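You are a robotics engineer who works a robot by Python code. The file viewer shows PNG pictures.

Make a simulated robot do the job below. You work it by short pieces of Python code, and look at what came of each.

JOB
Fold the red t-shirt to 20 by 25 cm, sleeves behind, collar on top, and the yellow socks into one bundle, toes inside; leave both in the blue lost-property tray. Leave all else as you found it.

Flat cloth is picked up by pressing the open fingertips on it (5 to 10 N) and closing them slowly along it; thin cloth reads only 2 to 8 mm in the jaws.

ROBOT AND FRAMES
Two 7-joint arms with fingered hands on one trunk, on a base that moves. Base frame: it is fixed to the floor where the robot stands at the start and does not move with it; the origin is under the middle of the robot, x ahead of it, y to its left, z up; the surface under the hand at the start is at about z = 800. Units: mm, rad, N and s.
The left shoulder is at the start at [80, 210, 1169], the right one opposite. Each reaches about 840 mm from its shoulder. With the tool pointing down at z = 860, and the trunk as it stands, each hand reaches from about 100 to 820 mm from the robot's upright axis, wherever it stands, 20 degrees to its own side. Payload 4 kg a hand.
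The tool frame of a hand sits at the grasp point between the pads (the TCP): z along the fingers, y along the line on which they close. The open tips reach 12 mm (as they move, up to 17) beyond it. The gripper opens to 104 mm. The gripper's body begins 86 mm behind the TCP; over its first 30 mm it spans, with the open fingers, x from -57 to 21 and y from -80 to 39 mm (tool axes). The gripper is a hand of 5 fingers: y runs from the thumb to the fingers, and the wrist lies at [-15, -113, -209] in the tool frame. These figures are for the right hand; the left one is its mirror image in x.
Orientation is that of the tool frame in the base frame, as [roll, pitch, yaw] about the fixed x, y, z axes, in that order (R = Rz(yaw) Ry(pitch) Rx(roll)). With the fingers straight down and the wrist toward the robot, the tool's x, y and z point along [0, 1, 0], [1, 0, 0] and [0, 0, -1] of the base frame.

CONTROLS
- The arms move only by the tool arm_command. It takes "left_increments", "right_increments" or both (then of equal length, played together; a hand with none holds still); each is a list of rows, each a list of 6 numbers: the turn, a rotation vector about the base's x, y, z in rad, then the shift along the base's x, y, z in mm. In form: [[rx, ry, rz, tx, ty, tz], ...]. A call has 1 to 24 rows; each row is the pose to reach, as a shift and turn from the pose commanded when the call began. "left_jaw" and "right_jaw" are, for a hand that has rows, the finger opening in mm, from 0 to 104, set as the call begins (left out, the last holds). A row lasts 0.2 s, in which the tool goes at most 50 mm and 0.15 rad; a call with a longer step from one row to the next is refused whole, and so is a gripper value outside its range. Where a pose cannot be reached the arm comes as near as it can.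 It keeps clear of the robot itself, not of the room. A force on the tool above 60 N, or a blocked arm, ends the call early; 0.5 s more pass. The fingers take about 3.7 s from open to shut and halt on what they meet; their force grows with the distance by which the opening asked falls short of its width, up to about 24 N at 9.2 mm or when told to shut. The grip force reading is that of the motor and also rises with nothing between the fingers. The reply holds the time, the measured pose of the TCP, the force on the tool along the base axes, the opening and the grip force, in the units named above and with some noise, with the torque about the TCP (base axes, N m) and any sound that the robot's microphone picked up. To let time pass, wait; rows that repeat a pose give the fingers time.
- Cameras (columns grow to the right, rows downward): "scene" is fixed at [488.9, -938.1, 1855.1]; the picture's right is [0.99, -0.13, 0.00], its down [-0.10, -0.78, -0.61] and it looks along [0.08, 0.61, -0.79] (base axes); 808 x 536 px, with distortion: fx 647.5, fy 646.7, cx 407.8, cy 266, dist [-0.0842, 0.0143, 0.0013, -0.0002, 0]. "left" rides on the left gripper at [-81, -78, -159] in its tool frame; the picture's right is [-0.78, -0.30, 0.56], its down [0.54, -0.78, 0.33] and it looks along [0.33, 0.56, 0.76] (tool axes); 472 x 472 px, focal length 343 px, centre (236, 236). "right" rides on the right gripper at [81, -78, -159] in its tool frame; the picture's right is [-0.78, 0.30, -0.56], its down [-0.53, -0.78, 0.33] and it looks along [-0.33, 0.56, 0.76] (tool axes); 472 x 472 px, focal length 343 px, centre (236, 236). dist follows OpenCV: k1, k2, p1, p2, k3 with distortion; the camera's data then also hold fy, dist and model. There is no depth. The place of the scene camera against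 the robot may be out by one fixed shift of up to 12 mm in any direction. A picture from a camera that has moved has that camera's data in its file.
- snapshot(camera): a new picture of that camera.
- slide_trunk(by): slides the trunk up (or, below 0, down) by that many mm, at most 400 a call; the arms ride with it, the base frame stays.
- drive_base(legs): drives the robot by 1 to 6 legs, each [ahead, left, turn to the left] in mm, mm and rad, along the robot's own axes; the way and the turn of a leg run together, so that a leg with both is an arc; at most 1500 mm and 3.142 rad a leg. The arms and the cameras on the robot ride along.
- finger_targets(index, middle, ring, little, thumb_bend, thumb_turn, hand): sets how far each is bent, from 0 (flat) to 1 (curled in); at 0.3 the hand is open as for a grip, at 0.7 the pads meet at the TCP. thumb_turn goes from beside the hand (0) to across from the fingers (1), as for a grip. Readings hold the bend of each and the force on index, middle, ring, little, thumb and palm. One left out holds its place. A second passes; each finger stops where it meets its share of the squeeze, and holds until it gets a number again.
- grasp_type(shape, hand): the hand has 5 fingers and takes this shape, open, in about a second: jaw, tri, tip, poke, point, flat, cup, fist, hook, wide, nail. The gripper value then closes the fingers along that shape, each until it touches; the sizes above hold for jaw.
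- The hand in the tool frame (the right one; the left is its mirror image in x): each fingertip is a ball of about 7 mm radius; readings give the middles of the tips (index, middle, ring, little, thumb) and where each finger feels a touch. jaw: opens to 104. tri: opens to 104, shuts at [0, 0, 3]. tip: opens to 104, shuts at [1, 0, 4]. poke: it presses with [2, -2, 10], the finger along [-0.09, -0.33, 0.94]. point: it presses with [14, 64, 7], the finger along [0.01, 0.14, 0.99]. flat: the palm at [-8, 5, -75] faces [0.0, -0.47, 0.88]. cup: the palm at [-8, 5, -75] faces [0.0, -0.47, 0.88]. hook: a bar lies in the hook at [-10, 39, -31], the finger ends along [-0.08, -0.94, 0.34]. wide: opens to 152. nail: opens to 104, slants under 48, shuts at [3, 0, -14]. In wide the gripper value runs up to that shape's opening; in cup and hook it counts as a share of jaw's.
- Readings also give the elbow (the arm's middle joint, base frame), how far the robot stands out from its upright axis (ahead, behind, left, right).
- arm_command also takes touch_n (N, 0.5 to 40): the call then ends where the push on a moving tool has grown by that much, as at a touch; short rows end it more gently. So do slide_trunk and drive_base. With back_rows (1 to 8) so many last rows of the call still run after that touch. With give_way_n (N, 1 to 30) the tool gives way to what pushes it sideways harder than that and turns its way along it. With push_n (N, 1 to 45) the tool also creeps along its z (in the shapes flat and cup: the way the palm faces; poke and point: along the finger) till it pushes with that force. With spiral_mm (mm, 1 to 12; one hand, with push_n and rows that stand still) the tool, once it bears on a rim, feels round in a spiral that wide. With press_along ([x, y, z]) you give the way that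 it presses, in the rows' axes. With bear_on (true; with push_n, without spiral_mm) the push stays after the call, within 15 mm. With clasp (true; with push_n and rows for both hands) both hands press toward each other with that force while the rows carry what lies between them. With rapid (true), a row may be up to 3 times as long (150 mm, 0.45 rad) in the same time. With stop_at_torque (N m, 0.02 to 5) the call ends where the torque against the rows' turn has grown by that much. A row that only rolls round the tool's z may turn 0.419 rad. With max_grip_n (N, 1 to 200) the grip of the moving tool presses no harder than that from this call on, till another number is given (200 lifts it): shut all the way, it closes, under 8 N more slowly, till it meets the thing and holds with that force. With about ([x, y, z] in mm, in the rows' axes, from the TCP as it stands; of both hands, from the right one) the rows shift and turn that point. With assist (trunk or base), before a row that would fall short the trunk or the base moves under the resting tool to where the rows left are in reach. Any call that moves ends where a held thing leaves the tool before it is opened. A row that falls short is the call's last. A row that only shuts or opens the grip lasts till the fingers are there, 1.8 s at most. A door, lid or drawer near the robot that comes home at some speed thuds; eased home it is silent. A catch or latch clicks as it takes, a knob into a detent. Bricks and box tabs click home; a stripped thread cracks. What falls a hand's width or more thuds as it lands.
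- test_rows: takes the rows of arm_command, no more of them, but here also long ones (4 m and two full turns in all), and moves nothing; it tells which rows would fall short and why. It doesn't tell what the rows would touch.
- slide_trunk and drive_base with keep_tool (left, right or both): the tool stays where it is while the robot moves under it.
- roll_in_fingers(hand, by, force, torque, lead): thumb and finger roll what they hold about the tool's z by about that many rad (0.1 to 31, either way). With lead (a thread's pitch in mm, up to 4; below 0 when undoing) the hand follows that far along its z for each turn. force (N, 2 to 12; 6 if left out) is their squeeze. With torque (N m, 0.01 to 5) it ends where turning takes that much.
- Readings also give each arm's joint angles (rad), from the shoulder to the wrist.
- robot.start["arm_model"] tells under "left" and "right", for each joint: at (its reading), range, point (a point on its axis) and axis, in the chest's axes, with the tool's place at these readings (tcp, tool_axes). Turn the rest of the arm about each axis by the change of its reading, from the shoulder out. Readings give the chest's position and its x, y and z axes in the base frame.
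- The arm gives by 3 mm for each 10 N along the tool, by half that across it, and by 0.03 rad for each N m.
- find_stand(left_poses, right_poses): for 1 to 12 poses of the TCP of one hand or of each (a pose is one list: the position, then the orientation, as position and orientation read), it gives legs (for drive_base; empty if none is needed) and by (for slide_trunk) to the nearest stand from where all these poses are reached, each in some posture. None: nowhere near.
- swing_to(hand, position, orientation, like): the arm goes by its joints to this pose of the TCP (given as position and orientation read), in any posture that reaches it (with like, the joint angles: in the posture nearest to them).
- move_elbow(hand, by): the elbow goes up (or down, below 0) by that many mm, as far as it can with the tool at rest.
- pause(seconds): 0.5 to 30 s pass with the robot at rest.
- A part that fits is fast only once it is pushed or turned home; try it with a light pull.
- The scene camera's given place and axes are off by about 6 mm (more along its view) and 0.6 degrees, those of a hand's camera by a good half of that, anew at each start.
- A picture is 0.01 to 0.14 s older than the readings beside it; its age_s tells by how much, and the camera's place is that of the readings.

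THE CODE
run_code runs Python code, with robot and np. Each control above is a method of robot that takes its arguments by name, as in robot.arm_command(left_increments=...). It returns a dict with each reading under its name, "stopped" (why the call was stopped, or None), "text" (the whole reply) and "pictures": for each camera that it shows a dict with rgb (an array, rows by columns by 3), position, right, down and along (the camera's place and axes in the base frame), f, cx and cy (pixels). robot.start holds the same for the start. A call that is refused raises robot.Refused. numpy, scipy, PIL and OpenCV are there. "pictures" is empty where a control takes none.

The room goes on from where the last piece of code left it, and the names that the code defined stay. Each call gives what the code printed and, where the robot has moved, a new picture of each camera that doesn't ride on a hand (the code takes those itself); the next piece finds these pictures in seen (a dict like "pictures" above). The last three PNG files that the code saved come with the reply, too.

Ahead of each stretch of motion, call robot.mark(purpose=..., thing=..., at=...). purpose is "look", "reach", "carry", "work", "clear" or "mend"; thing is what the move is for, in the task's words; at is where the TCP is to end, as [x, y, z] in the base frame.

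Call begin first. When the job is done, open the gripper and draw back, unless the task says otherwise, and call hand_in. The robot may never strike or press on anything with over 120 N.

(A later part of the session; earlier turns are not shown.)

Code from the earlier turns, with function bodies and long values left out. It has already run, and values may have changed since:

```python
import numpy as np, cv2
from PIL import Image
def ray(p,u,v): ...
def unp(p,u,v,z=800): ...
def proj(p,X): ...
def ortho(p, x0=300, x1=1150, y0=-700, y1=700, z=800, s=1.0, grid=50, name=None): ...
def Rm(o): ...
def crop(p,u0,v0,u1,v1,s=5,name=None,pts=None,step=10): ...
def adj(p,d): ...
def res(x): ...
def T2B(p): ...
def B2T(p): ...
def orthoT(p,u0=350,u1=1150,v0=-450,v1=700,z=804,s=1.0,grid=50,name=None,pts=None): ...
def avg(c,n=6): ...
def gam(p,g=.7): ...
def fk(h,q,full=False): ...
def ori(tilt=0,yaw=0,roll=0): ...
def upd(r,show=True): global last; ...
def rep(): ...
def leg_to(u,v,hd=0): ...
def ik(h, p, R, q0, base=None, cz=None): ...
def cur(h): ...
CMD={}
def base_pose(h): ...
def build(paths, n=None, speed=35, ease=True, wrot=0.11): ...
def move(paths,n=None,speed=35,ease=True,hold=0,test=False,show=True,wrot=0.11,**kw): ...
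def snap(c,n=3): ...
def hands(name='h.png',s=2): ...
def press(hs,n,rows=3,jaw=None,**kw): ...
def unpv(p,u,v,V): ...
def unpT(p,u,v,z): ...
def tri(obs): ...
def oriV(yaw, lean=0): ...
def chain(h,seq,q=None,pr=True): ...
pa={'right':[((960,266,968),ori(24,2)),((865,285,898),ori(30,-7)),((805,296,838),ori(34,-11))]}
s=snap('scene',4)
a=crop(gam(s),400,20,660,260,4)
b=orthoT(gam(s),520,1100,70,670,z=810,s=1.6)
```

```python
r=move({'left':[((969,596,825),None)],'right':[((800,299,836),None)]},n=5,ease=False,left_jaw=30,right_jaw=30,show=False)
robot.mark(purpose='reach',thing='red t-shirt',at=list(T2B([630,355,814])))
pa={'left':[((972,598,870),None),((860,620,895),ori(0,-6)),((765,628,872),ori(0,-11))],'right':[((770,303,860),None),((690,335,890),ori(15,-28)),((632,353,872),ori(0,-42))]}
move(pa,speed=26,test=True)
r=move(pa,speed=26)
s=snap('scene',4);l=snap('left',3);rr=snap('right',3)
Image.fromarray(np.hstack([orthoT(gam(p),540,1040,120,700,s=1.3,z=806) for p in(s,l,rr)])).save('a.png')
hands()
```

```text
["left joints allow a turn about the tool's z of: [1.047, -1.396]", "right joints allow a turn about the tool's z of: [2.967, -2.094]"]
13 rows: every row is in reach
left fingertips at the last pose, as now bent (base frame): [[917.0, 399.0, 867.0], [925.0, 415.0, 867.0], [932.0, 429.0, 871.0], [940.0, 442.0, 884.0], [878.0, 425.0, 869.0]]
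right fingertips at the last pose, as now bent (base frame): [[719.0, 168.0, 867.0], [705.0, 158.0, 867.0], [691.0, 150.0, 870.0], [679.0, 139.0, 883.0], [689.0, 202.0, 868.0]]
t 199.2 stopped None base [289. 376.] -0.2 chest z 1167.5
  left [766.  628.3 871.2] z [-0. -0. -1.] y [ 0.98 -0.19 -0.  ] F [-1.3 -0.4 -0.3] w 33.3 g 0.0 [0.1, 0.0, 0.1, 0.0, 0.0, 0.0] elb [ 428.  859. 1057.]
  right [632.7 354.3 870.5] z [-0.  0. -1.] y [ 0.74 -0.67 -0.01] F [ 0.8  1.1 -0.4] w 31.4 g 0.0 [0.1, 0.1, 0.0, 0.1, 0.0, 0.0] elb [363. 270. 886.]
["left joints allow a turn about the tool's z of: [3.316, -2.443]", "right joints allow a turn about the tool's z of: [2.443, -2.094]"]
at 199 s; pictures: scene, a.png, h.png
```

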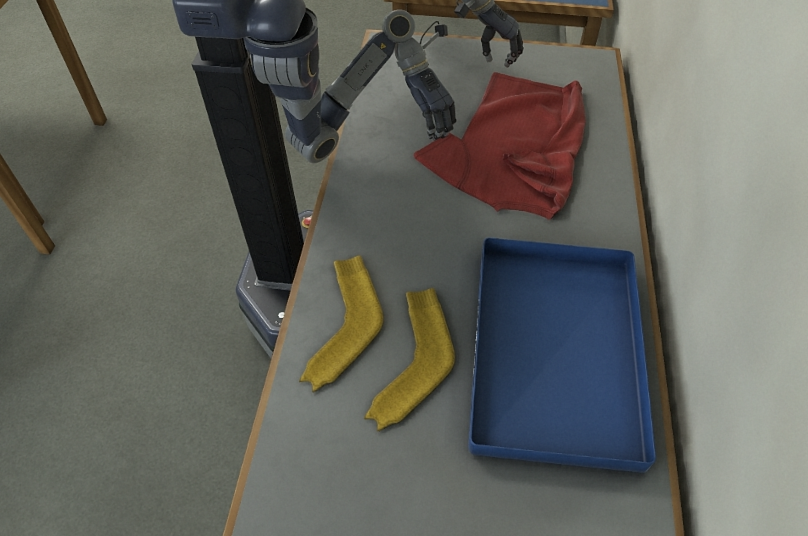

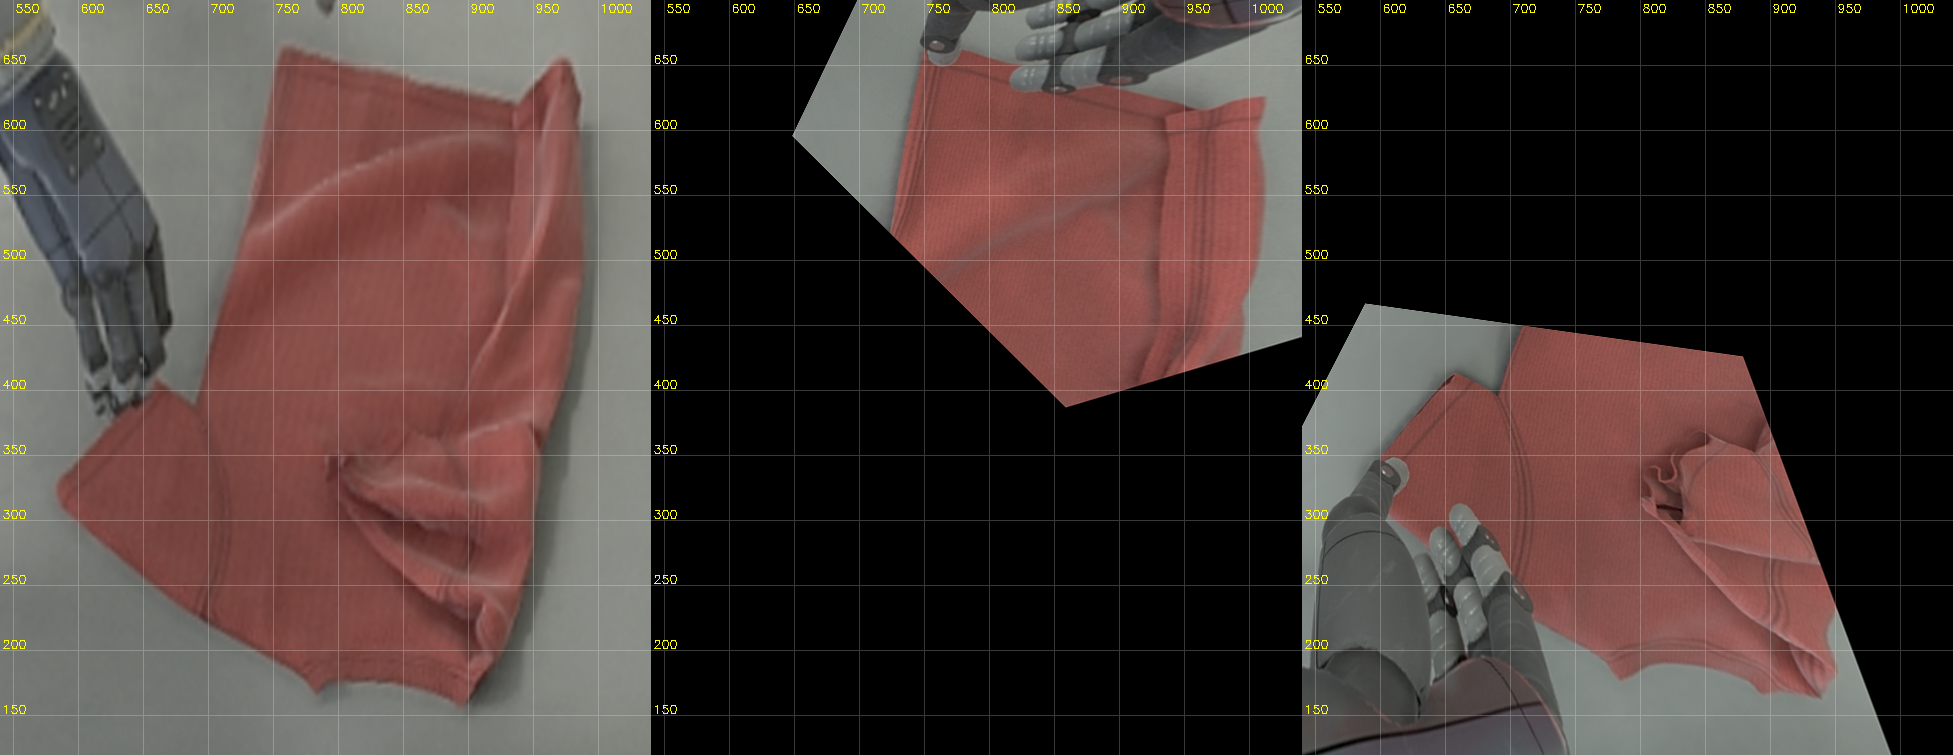

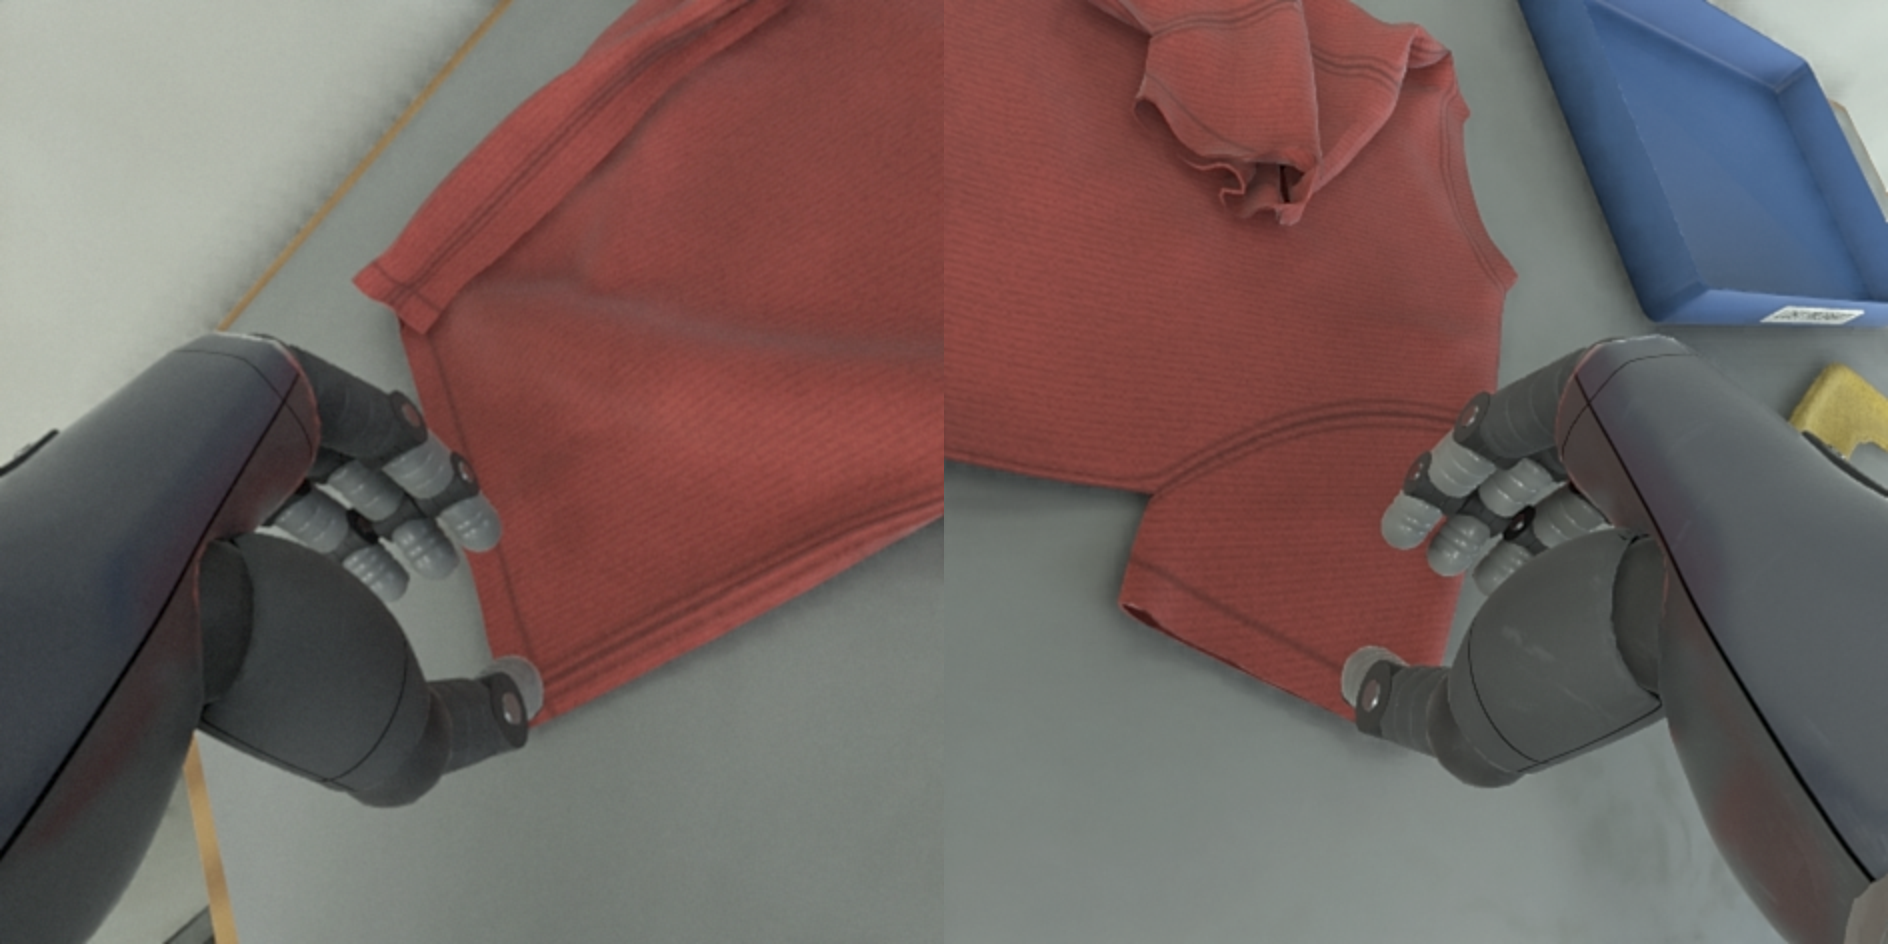

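```python
r=move({'left':[((759,632,825),ori(3.1,-11))],'right':[((629,357,825),ori(3.1,-39))]},n=5,show=False,left_jaw=33,right_jaw=32)
r=move({'left':[((759,632,809),None)],'right':[((629,357,809),None)]},n=5,ease=False,touch_n=6)
r=press(['left','right'],8,3)
hands()
```

```text
["left joints allow a turn about the tool's z of: [3.316, -1.396]", "right joints allow a turn about the tool's z of: [2.443, -2.443]"]
t 203.0 stopped stopped in row 5 (right hand): the force on the tool changed by as much as was asked; the commanded pose now lies on the row's line, as far along as the tool got base [289. 376.] -0.2 chest z 1168.7
  left [760.6 631.8 813.6] z [ 0.05 -0.01 -1.  ] y [ 0.98 -0.19  0.05] F [-2.7 -0.2  1.8] w 33.6 g 0.0 [0.0, 0.0, 0.0, 0.1, 3.4, 0.0] elb [ 398.  846. 1022.]
  right [629.5 358.1 813.7] z [ 0.04 -0.03 -1.  ] y [ 0.78 -0.63  0.05] F [0.2 0.9 2.1] w 31.9 g 0.2 [0.0, 0.1, 0.0, 0.0, 2.3, 0.0] elb [355. 219. 873.]
["left joints allow a turn about the tool's z of: [3.316, -1.571]", "right joints allow a turn about the tool's z of: [2.443, -2.443]", "stopped in row 5 (right hand): the force on the tool changed by as much as was asked; the commanded pose now lies on the row's line, as far along as the tool got"]
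t 203.7 stopped None base [289. 376.] -0.2 chest z 1169.0
  left [760.3 631.3 813.5] z [ 0.05 -0.01 -1.  ] y [ 0.98 -0.19  0.05] F [-2.   0.8  8. ] w 33.6 g 0.1 [0.0, 0.1, 0.1, 0.0, 8.3, 0.1] elb [ 399.  845. 1022.]
  right [629.2 358.2 813.4] z [ 0.04 -0.03 -1.  ] y [ 0.78 -0.63  0.05] F [0.7 0.8 9.3] w 32.8 g 0.0 [0.0, 0.0, 0.0, 0.1, 9.3, 0.1] elb [356. 218. 873.]
[]
at 204 s; pictures: scene, h.png
```

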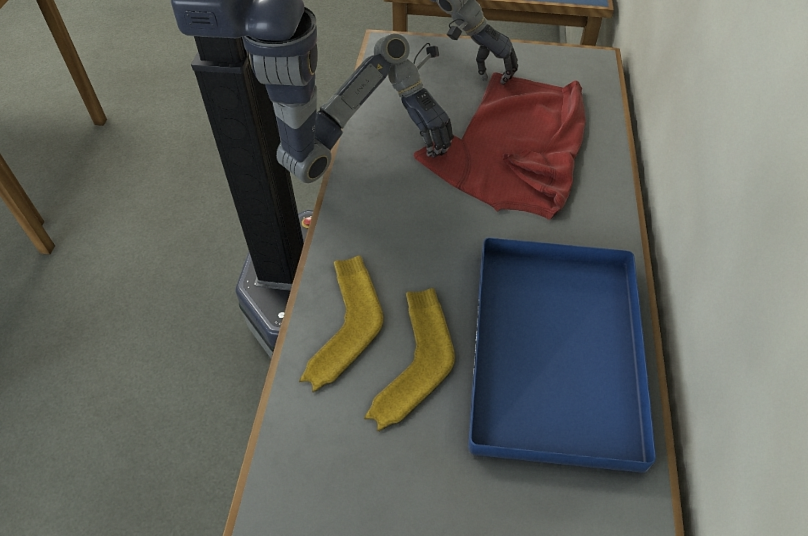

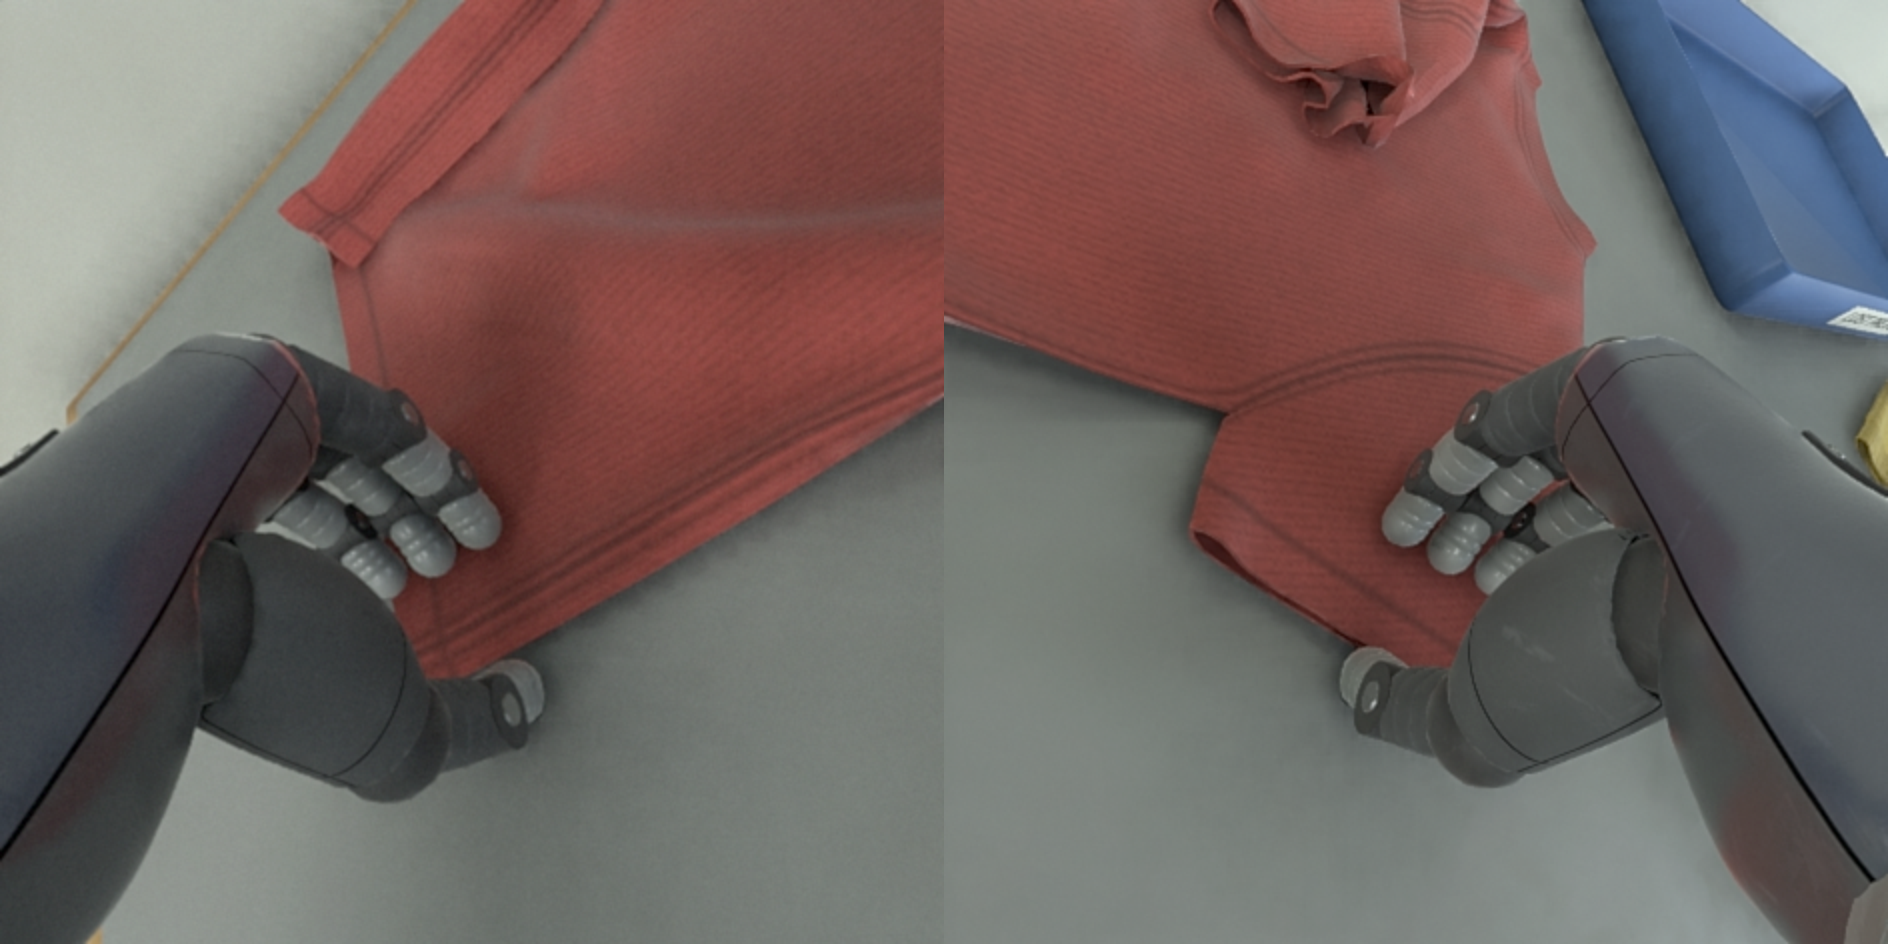

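```python
rep()
p=snap('scene',3)
orthoT(p,380,1120,-420,760,z=803,s=1.0,name='o.png')
hands('h.png')
```

```text
t 203.7 stopped None base [289. 376.] -0.2 chest z 1169.0
  left [760.3 631.3 813.5] z [ 0.05 -0.01 -1.  ] y [ 0.98 -0.19  0.05] F [-2.   0.8  8. ] w 33.6 g 0.1 [0.0, 0.1, 0.1, 0.0, 8.3, 0.1] elb [ 399.  845. 1022.]
  right [629.2 358.2 813.4] z [ 0.04 -0.03 -1.  ] y [ 0.78 -0.63  0.05] F [0.7 0.8 9.3] w 32.8 g 0.0 [0.0, 0.0, 0.0, 0.1, 9.3, 0.1] elb [356. 218. 873.]
at 204 s; pictures: o.png, h.png
```

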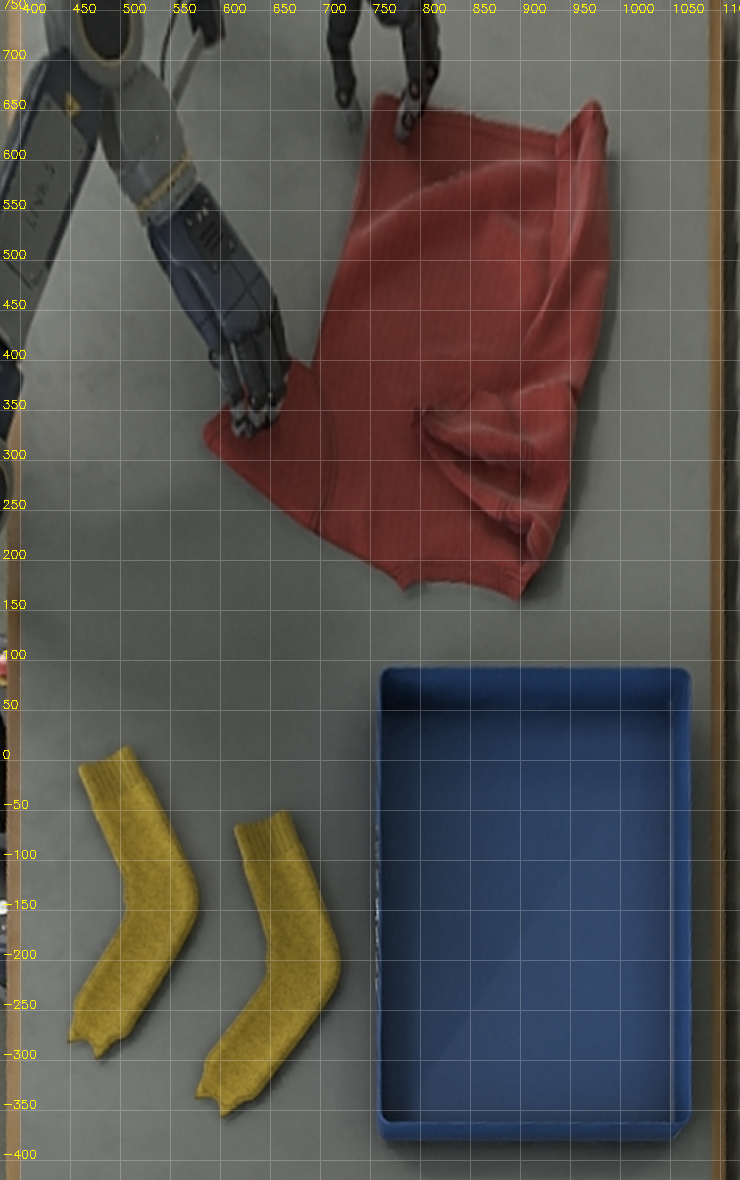

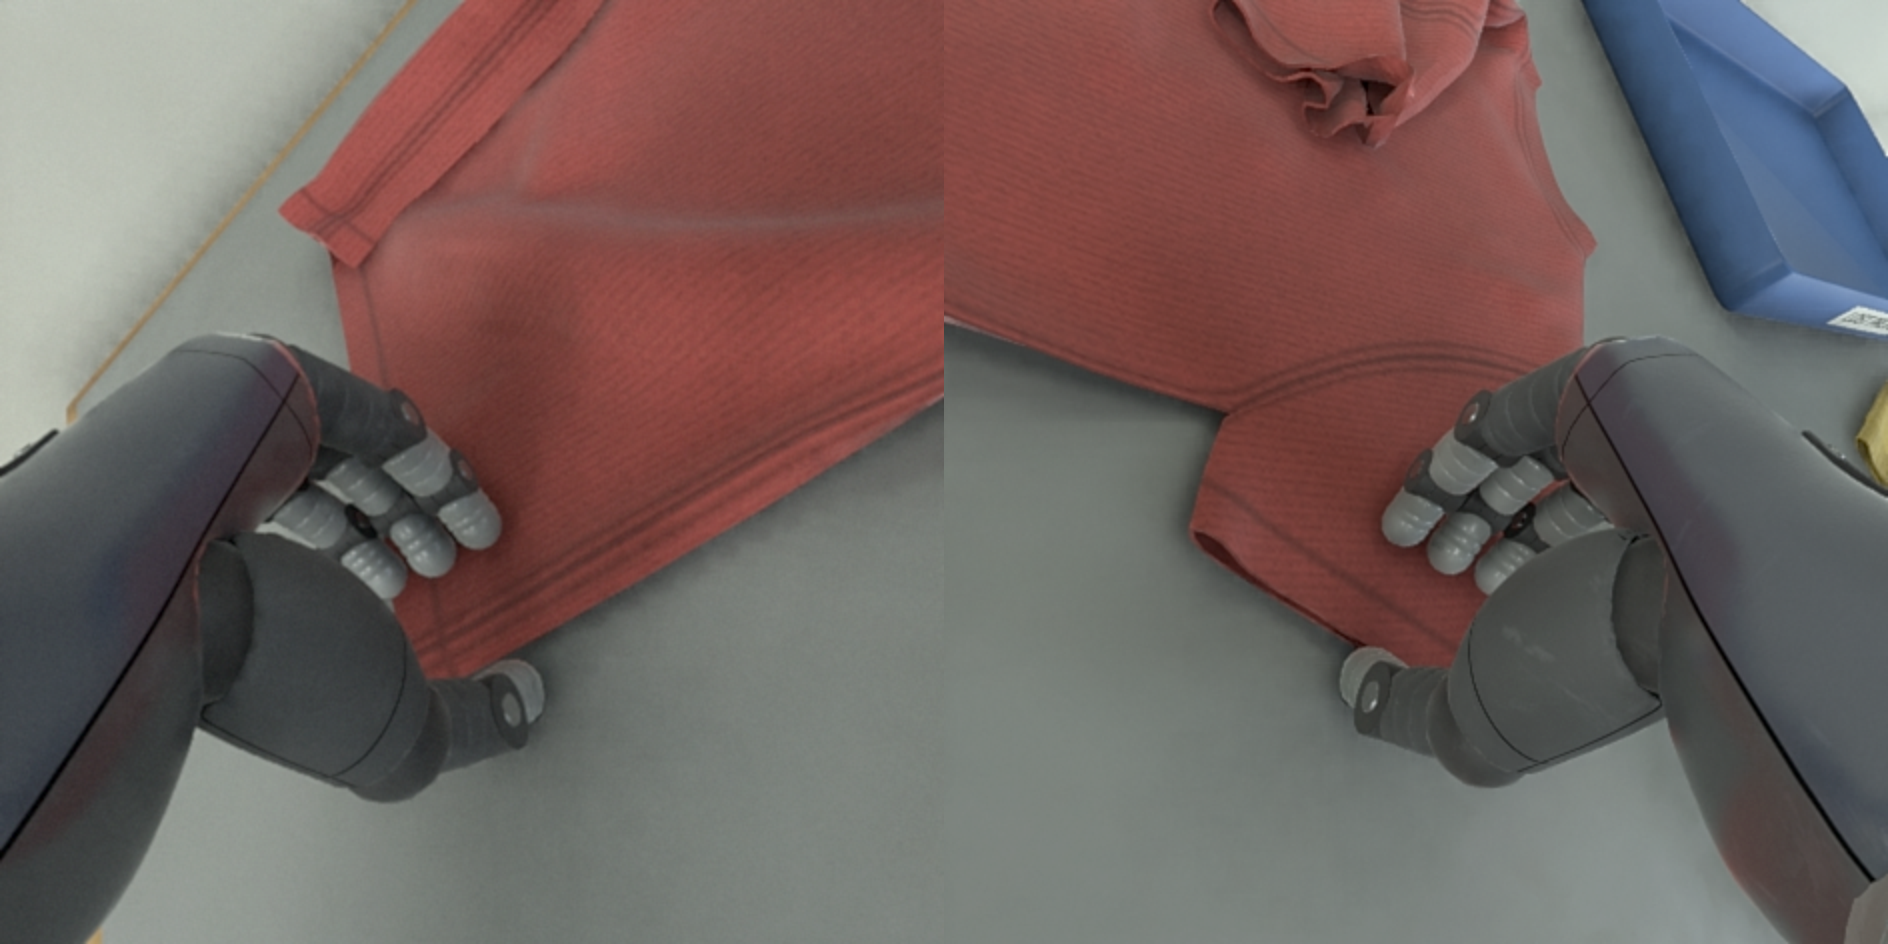

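```python
robot.mark(purpose='reach',thing='red t-shirt, near edge',at=list(T2B([760,631,813])))
CMD.clear()
pl,_=cur('left');pr_,_=cur('right')
r=move({'left':[(pl,ori(1.7,-11))],'right':[(pr_,ori(1.7,-39))]},n=2,hold=2,push_n=8)
```

```text
t 205.0 stopped None base [289. 376.] -0.2 chest z 1168.8
  left [760.5 631.6 813. ] z [ 0.03 -0.01 -1.  ] y [ 0.98 -0.19  0.03] F [-1.9  0.2  7.5] w 31.4 g 0.1 [0.0, 0.1, 0.0, 0.1, 4.0, 0.1] elb [ 403.  847. 1024.]
  right [629.8 357.9 813. ] z [ 0.02 -0.02 -1.  ] y [ 0.77 -0.63  0.03] F [0.8 0.4 9.5] w 33.3 g 0.2 [0.0, 0.1, 0.1, 0.0, 8.3, 0.1] elb [356. 221. 874.]
["left joints allow a turn about the tool's z of: [3.316, -1.396]", "right joints allow a turn about the tool's z of: [2.443, -2.443]"]
at 205 s; pictures: scene
```

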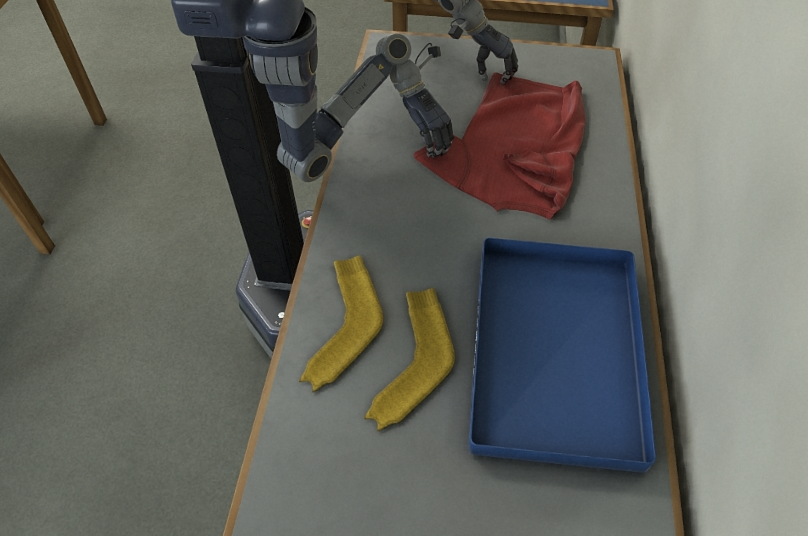

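```python
CMD.clear()
pl,_=cur('left');pr_,_=cur('right')
r=move({'left':[(pl,ori(1.6,-11))],'right':[(pr_,ori(0.6,-39))]},n=1,hold=2,push_n=8)
```

```text
t 206.1 stopped None base [289. 376.] -0.2 chest z 1168.8
  left [760.6 631.6 812.9] z [ 0.04 -0.01 -1.  ] y [ 0.98 -0.19  0.04] F [-1.8  0.2  7. ] w 32.2 g 0.0 [0.1, 0.1, 0.0, 0.0, 4.3, 0.0] elb [ 402.  847. 1024.]
  right [629.7 358.3 813.2] z [ 0.01 -0.01 -1.  ] y [ 0.78 -0.63  0.02] F [-0.7  0.6 10. ] w 31.4 g 0.1 [0.0, 0.0, 0.1, 0.0, 2.0, 0.0] elb [357. 222. 874.]
["left joints allow a turn about the tool's z of: [3.316, -1.396]", "right joints allow a turn about the tool's z of: [2.443, -2.443]"]
at 206 s; pictures: scene
```

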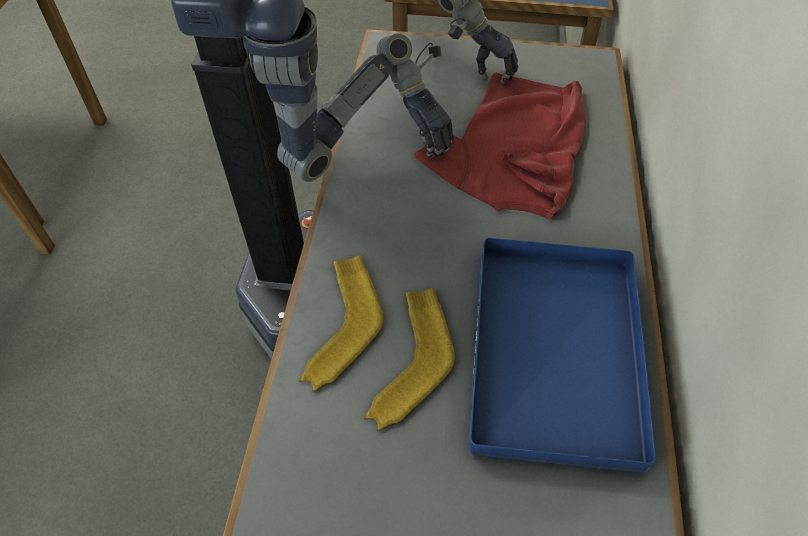

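```python
r=press(['left','right'],9,9,jaw=0)
hands('h.png')
```

```text
t 210.3 stopped None base [289. 376.] -0.2 chest z 1168.8
  left [760.9 630.4 813.2] z [ 0.03 -0.   -1.  ] y [ 0.98 -0.19  0.03] F [-2.4  0.4  9. ] w 0.0 g 24.1 [0.1, 0.0, 0.1, 0.0, 0.0, 0.0] elb [ 403.  846. 1023.]
  right [629.6 358.5 812.6] z [ 0.01 -0.01 -1.  ] y [ 0.78 -0.63  0.02] F [-0.4  2.1  8.6] w 0.0 g 24.0 [0.1, 0.0, 0.0, 0.0, 0.1, 0.0] elb [357. 221. 874.]
[]
at 210 s; pictures: scene, h.png
```

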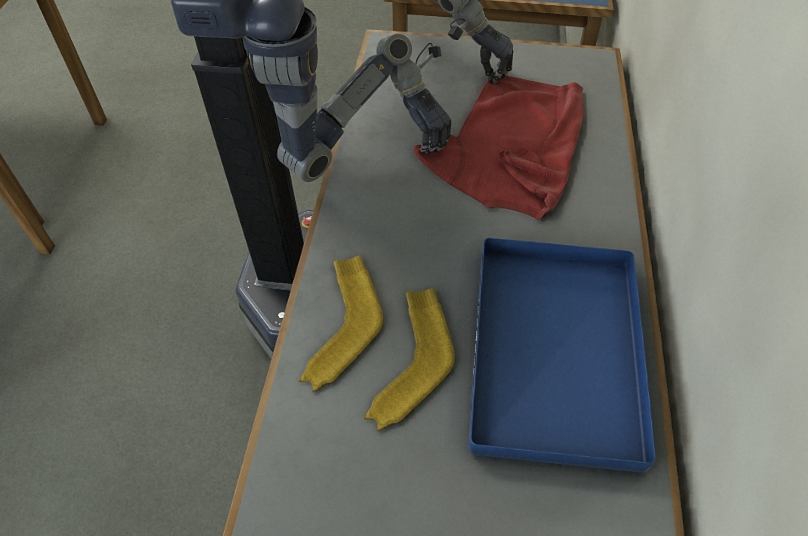

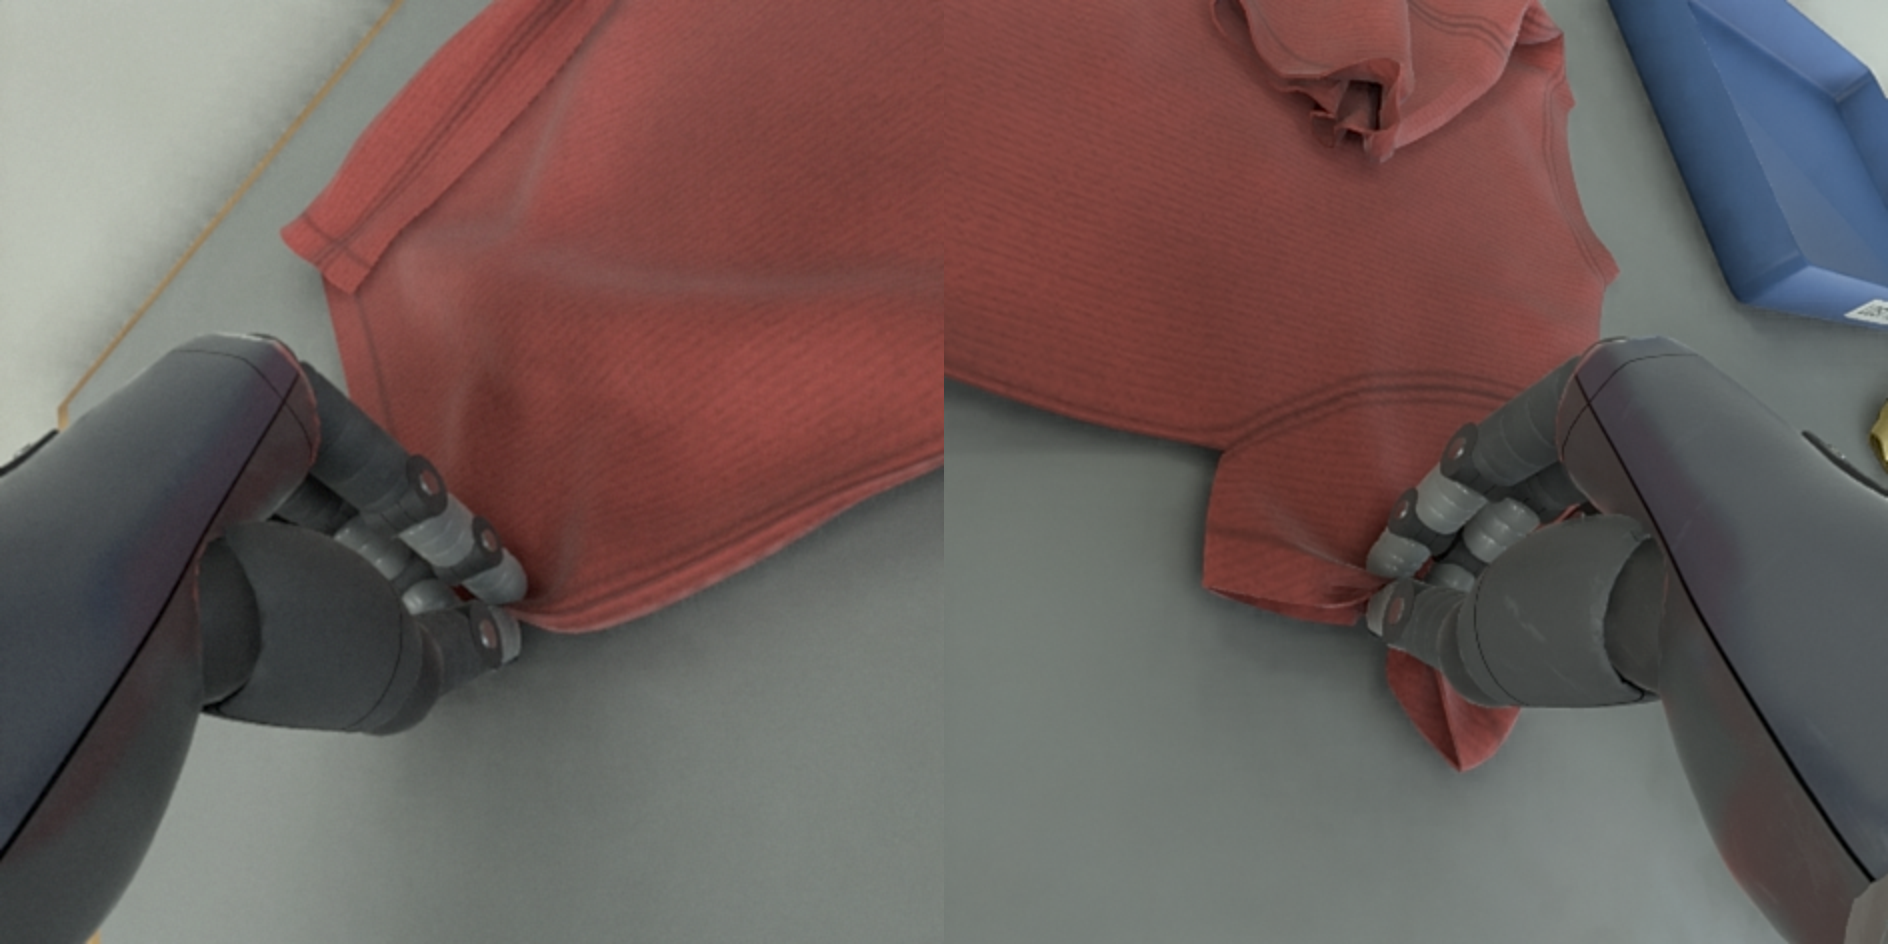

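```python
p=snap('scene',3)
orthoT(p,540,1060,120,720,z=803,s=1.8,name='o.png')
```

```text
at 210 s; pictures: o.png
```

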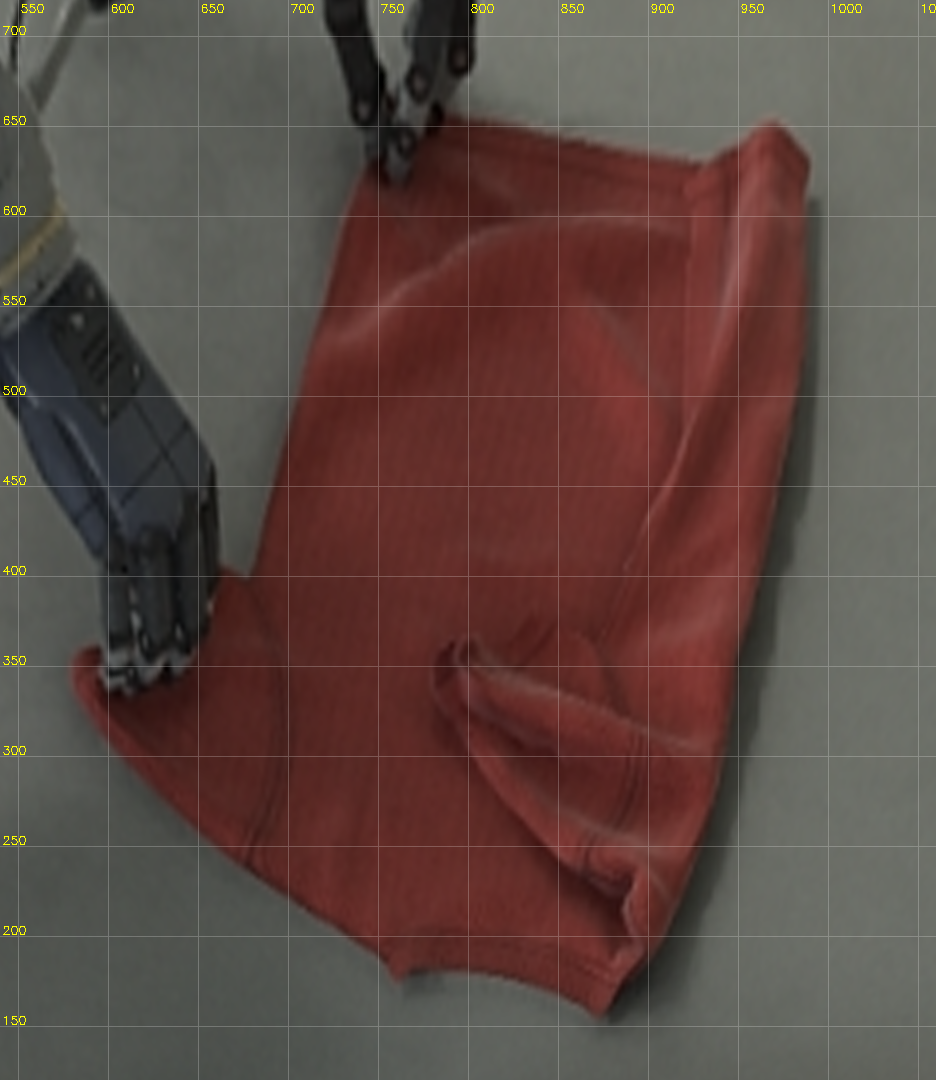

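```python
robot.mark(purpose='work',thing='red t-shirt, near side and sleeve folded onto the back',at=list(T2B([863,309,848])))
CMD.clear()
L=[([772,628,832],ori(1,-11)),([806,621,852],ori(0,-11)),([835,615,842],ori(-3,-11)),([851,612,828],ori(-5,-11))]
Rr=[([660,352,850],ori(0,-32)),([745,334,898],ori(0,-12)),([820,318,880],ori(-3,8)),([858,310,853],ori(-5,17))]
move({'left':L,'right':Rr},speed=25,test=True)
r=move({'left':L,'right':Rr},speed=25,hold=1)
p=snap('scene',3)
orthoT(p,540,1060,120,720,z=803,s=1.8,name='o.png')
hands('h.png')
```

```text
14 rows: every row is in reach
left fingertips at the last pose, as now bent (base frame): [[978.0, 371.0, 818.0], [985.0, 390.0, 819.0], [990.0, 403.0, 823.0], [999.0, 416.0, 835.0], [971.0, 383.0, 820.0]]
right fingertips at the last pose, as now bent (base frame): [[916.0, 89.0, 845.0], [914.0, 72.0, 845.0], [912.0, 56.0, 848.0], [915.0, 41.0, 860.0], [906.0, 83.0, 846.0]]
t 213.8 stopped None base [289. 376.] -0.2 chest z 1169.8
  left [851.1 613.4 823.3] z [-0.09  0.01 -1.  ] y [ 0.98 -0.19 -0.09] F [-4.2  0.3 -0.5] w 0.0 g 23.7 [0.0, 0.0, 0.1, 0.0, 0.1, 0.1] elb [ 515.  821. 1051.]
  right [858.  309.5 848.9] z [-0.09 -0.03 -1.  ] y [ 0.95  0.29 -0.09] F [-1.5  0.7 -1.6] w 0.0 g 23.8 [0.0, 0.1, 0.0, 0.0, 0.1, 0.0] elb [502. 295. 934.]
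["left joints allow a turn about the tool's z of: [1.92, -2.618]", "right joints allow a turn about the tool's z of: [2.094, -1.745]"]
at 215 s; pictures: scene, o.png, h.png
```

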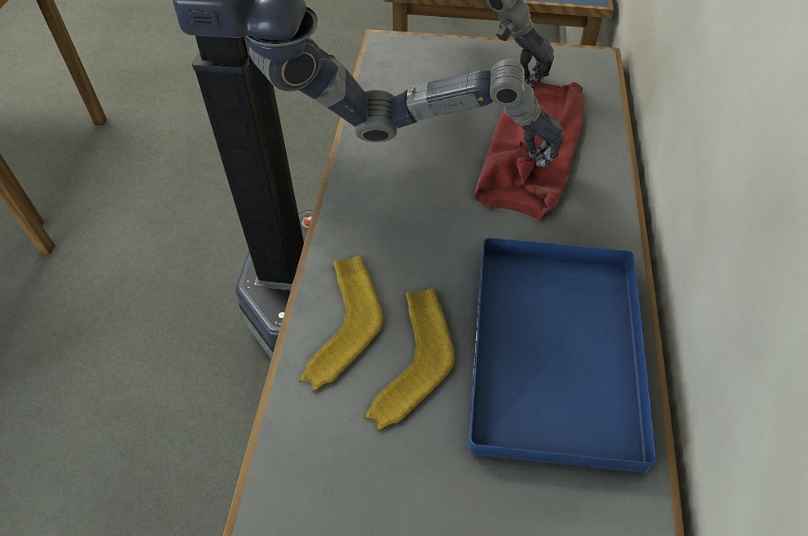

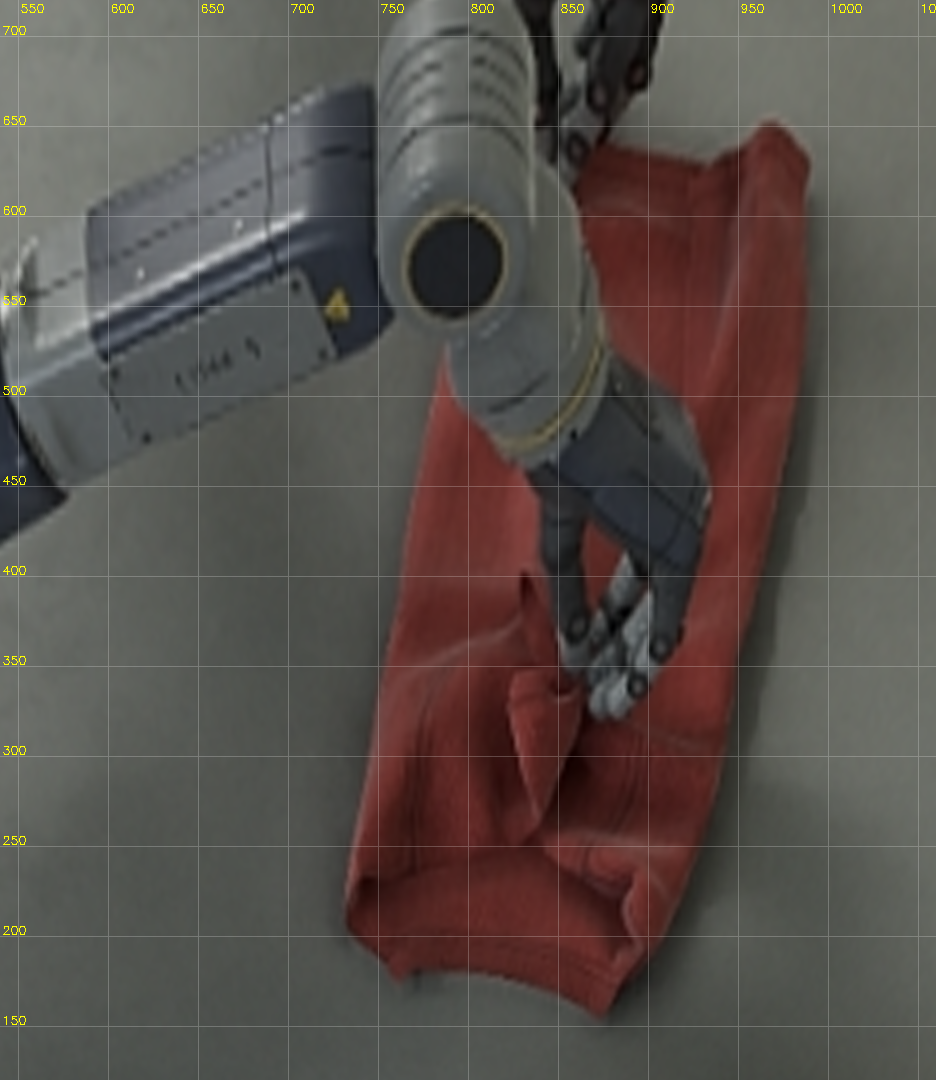

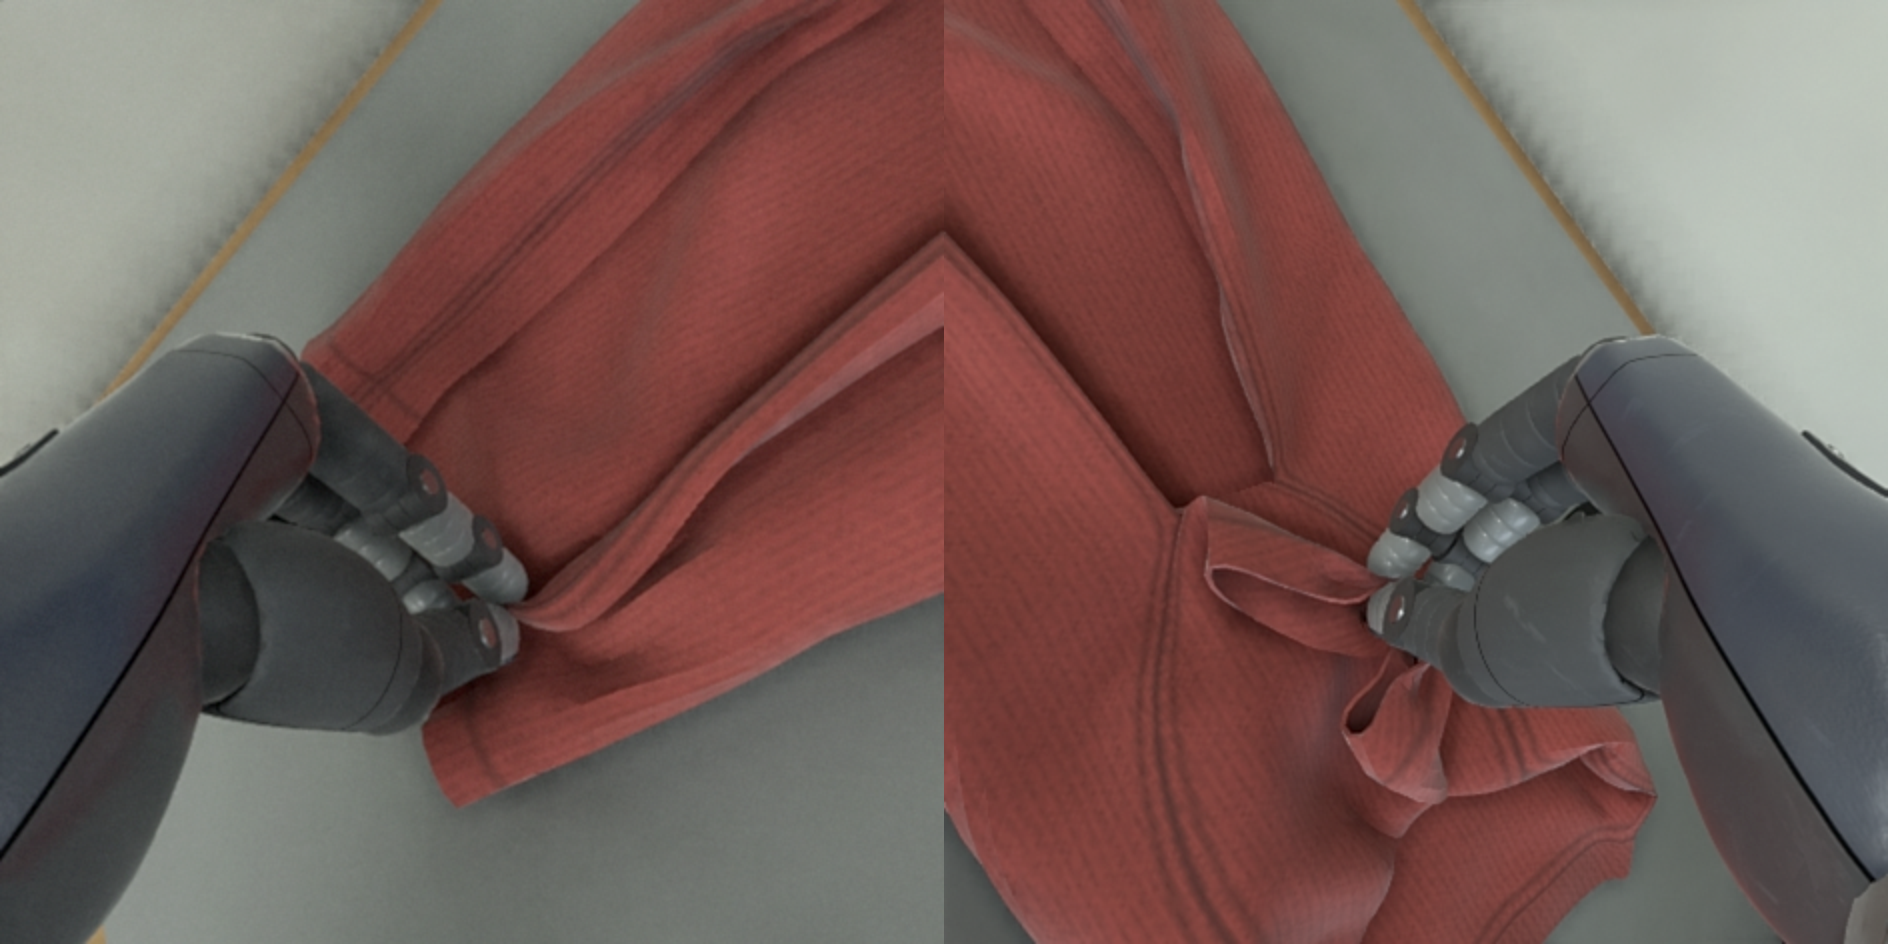

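```python
robot.mark(purpose='clear',thing='red t-shirt',at=list(T2B([880,580,900])))
r=move({'left':[([866,610,826],ori(-8,-11))],'right':[([873,313,848],ori(-8,17))]},n=4,left_jaw=30,right_jaw=30,show=False)
r=move({'left':[([884,606,836],ori(-8,-12)),([895,585,905],ori(-4,-28))],'right':[([892,318,858],ori(-8,18)),([890,300,925],ori(-4,34))]},n=5,left_jaw=36,right_jaw=36)
p=snap('scene',3)
orthoT(p,640,1060,120,720,z=803,s=1.8,name='o.png')
hands('h.png')
```

```text
["left joints allow a turn about the tool's z of: [1.571, -2.269]", "right joints allow a turn about the tool's z of: [1.92, -1.571]"]
t 217.2 stopped None base [289. 376.] -0.2 chest z 1168.4
  left [894.7 584.5 905.1] z [-0.07  0.04 -1.  ] y [ 0.88 -0.47 -0.08] F [-0.6  1.5  0.2] w 36.1 g 0.0 [0.0, 0.0, 0.0, 0.0, 0.0, 0.0] elb [ 562.  805. 1095.]
  right [890.1 299.4 925.3] z [-0.06 -0.04 -1.  ] y [ 0.83  0.56 -0.07] F [ 0.7 -0.  -1.3] w 35.6 g 0.2 [0.1, 0.0, 0.0, 0.1, 0.1, 0.1] elb [567. 293. 983.]
["left joints allow a turn about the tool's z of: [1.396, -2.618]", "right joints allow a turn about the tool's z of: [2.269, -1.396]"]
at 217 s; pictures: scene, o.png, h.png
```

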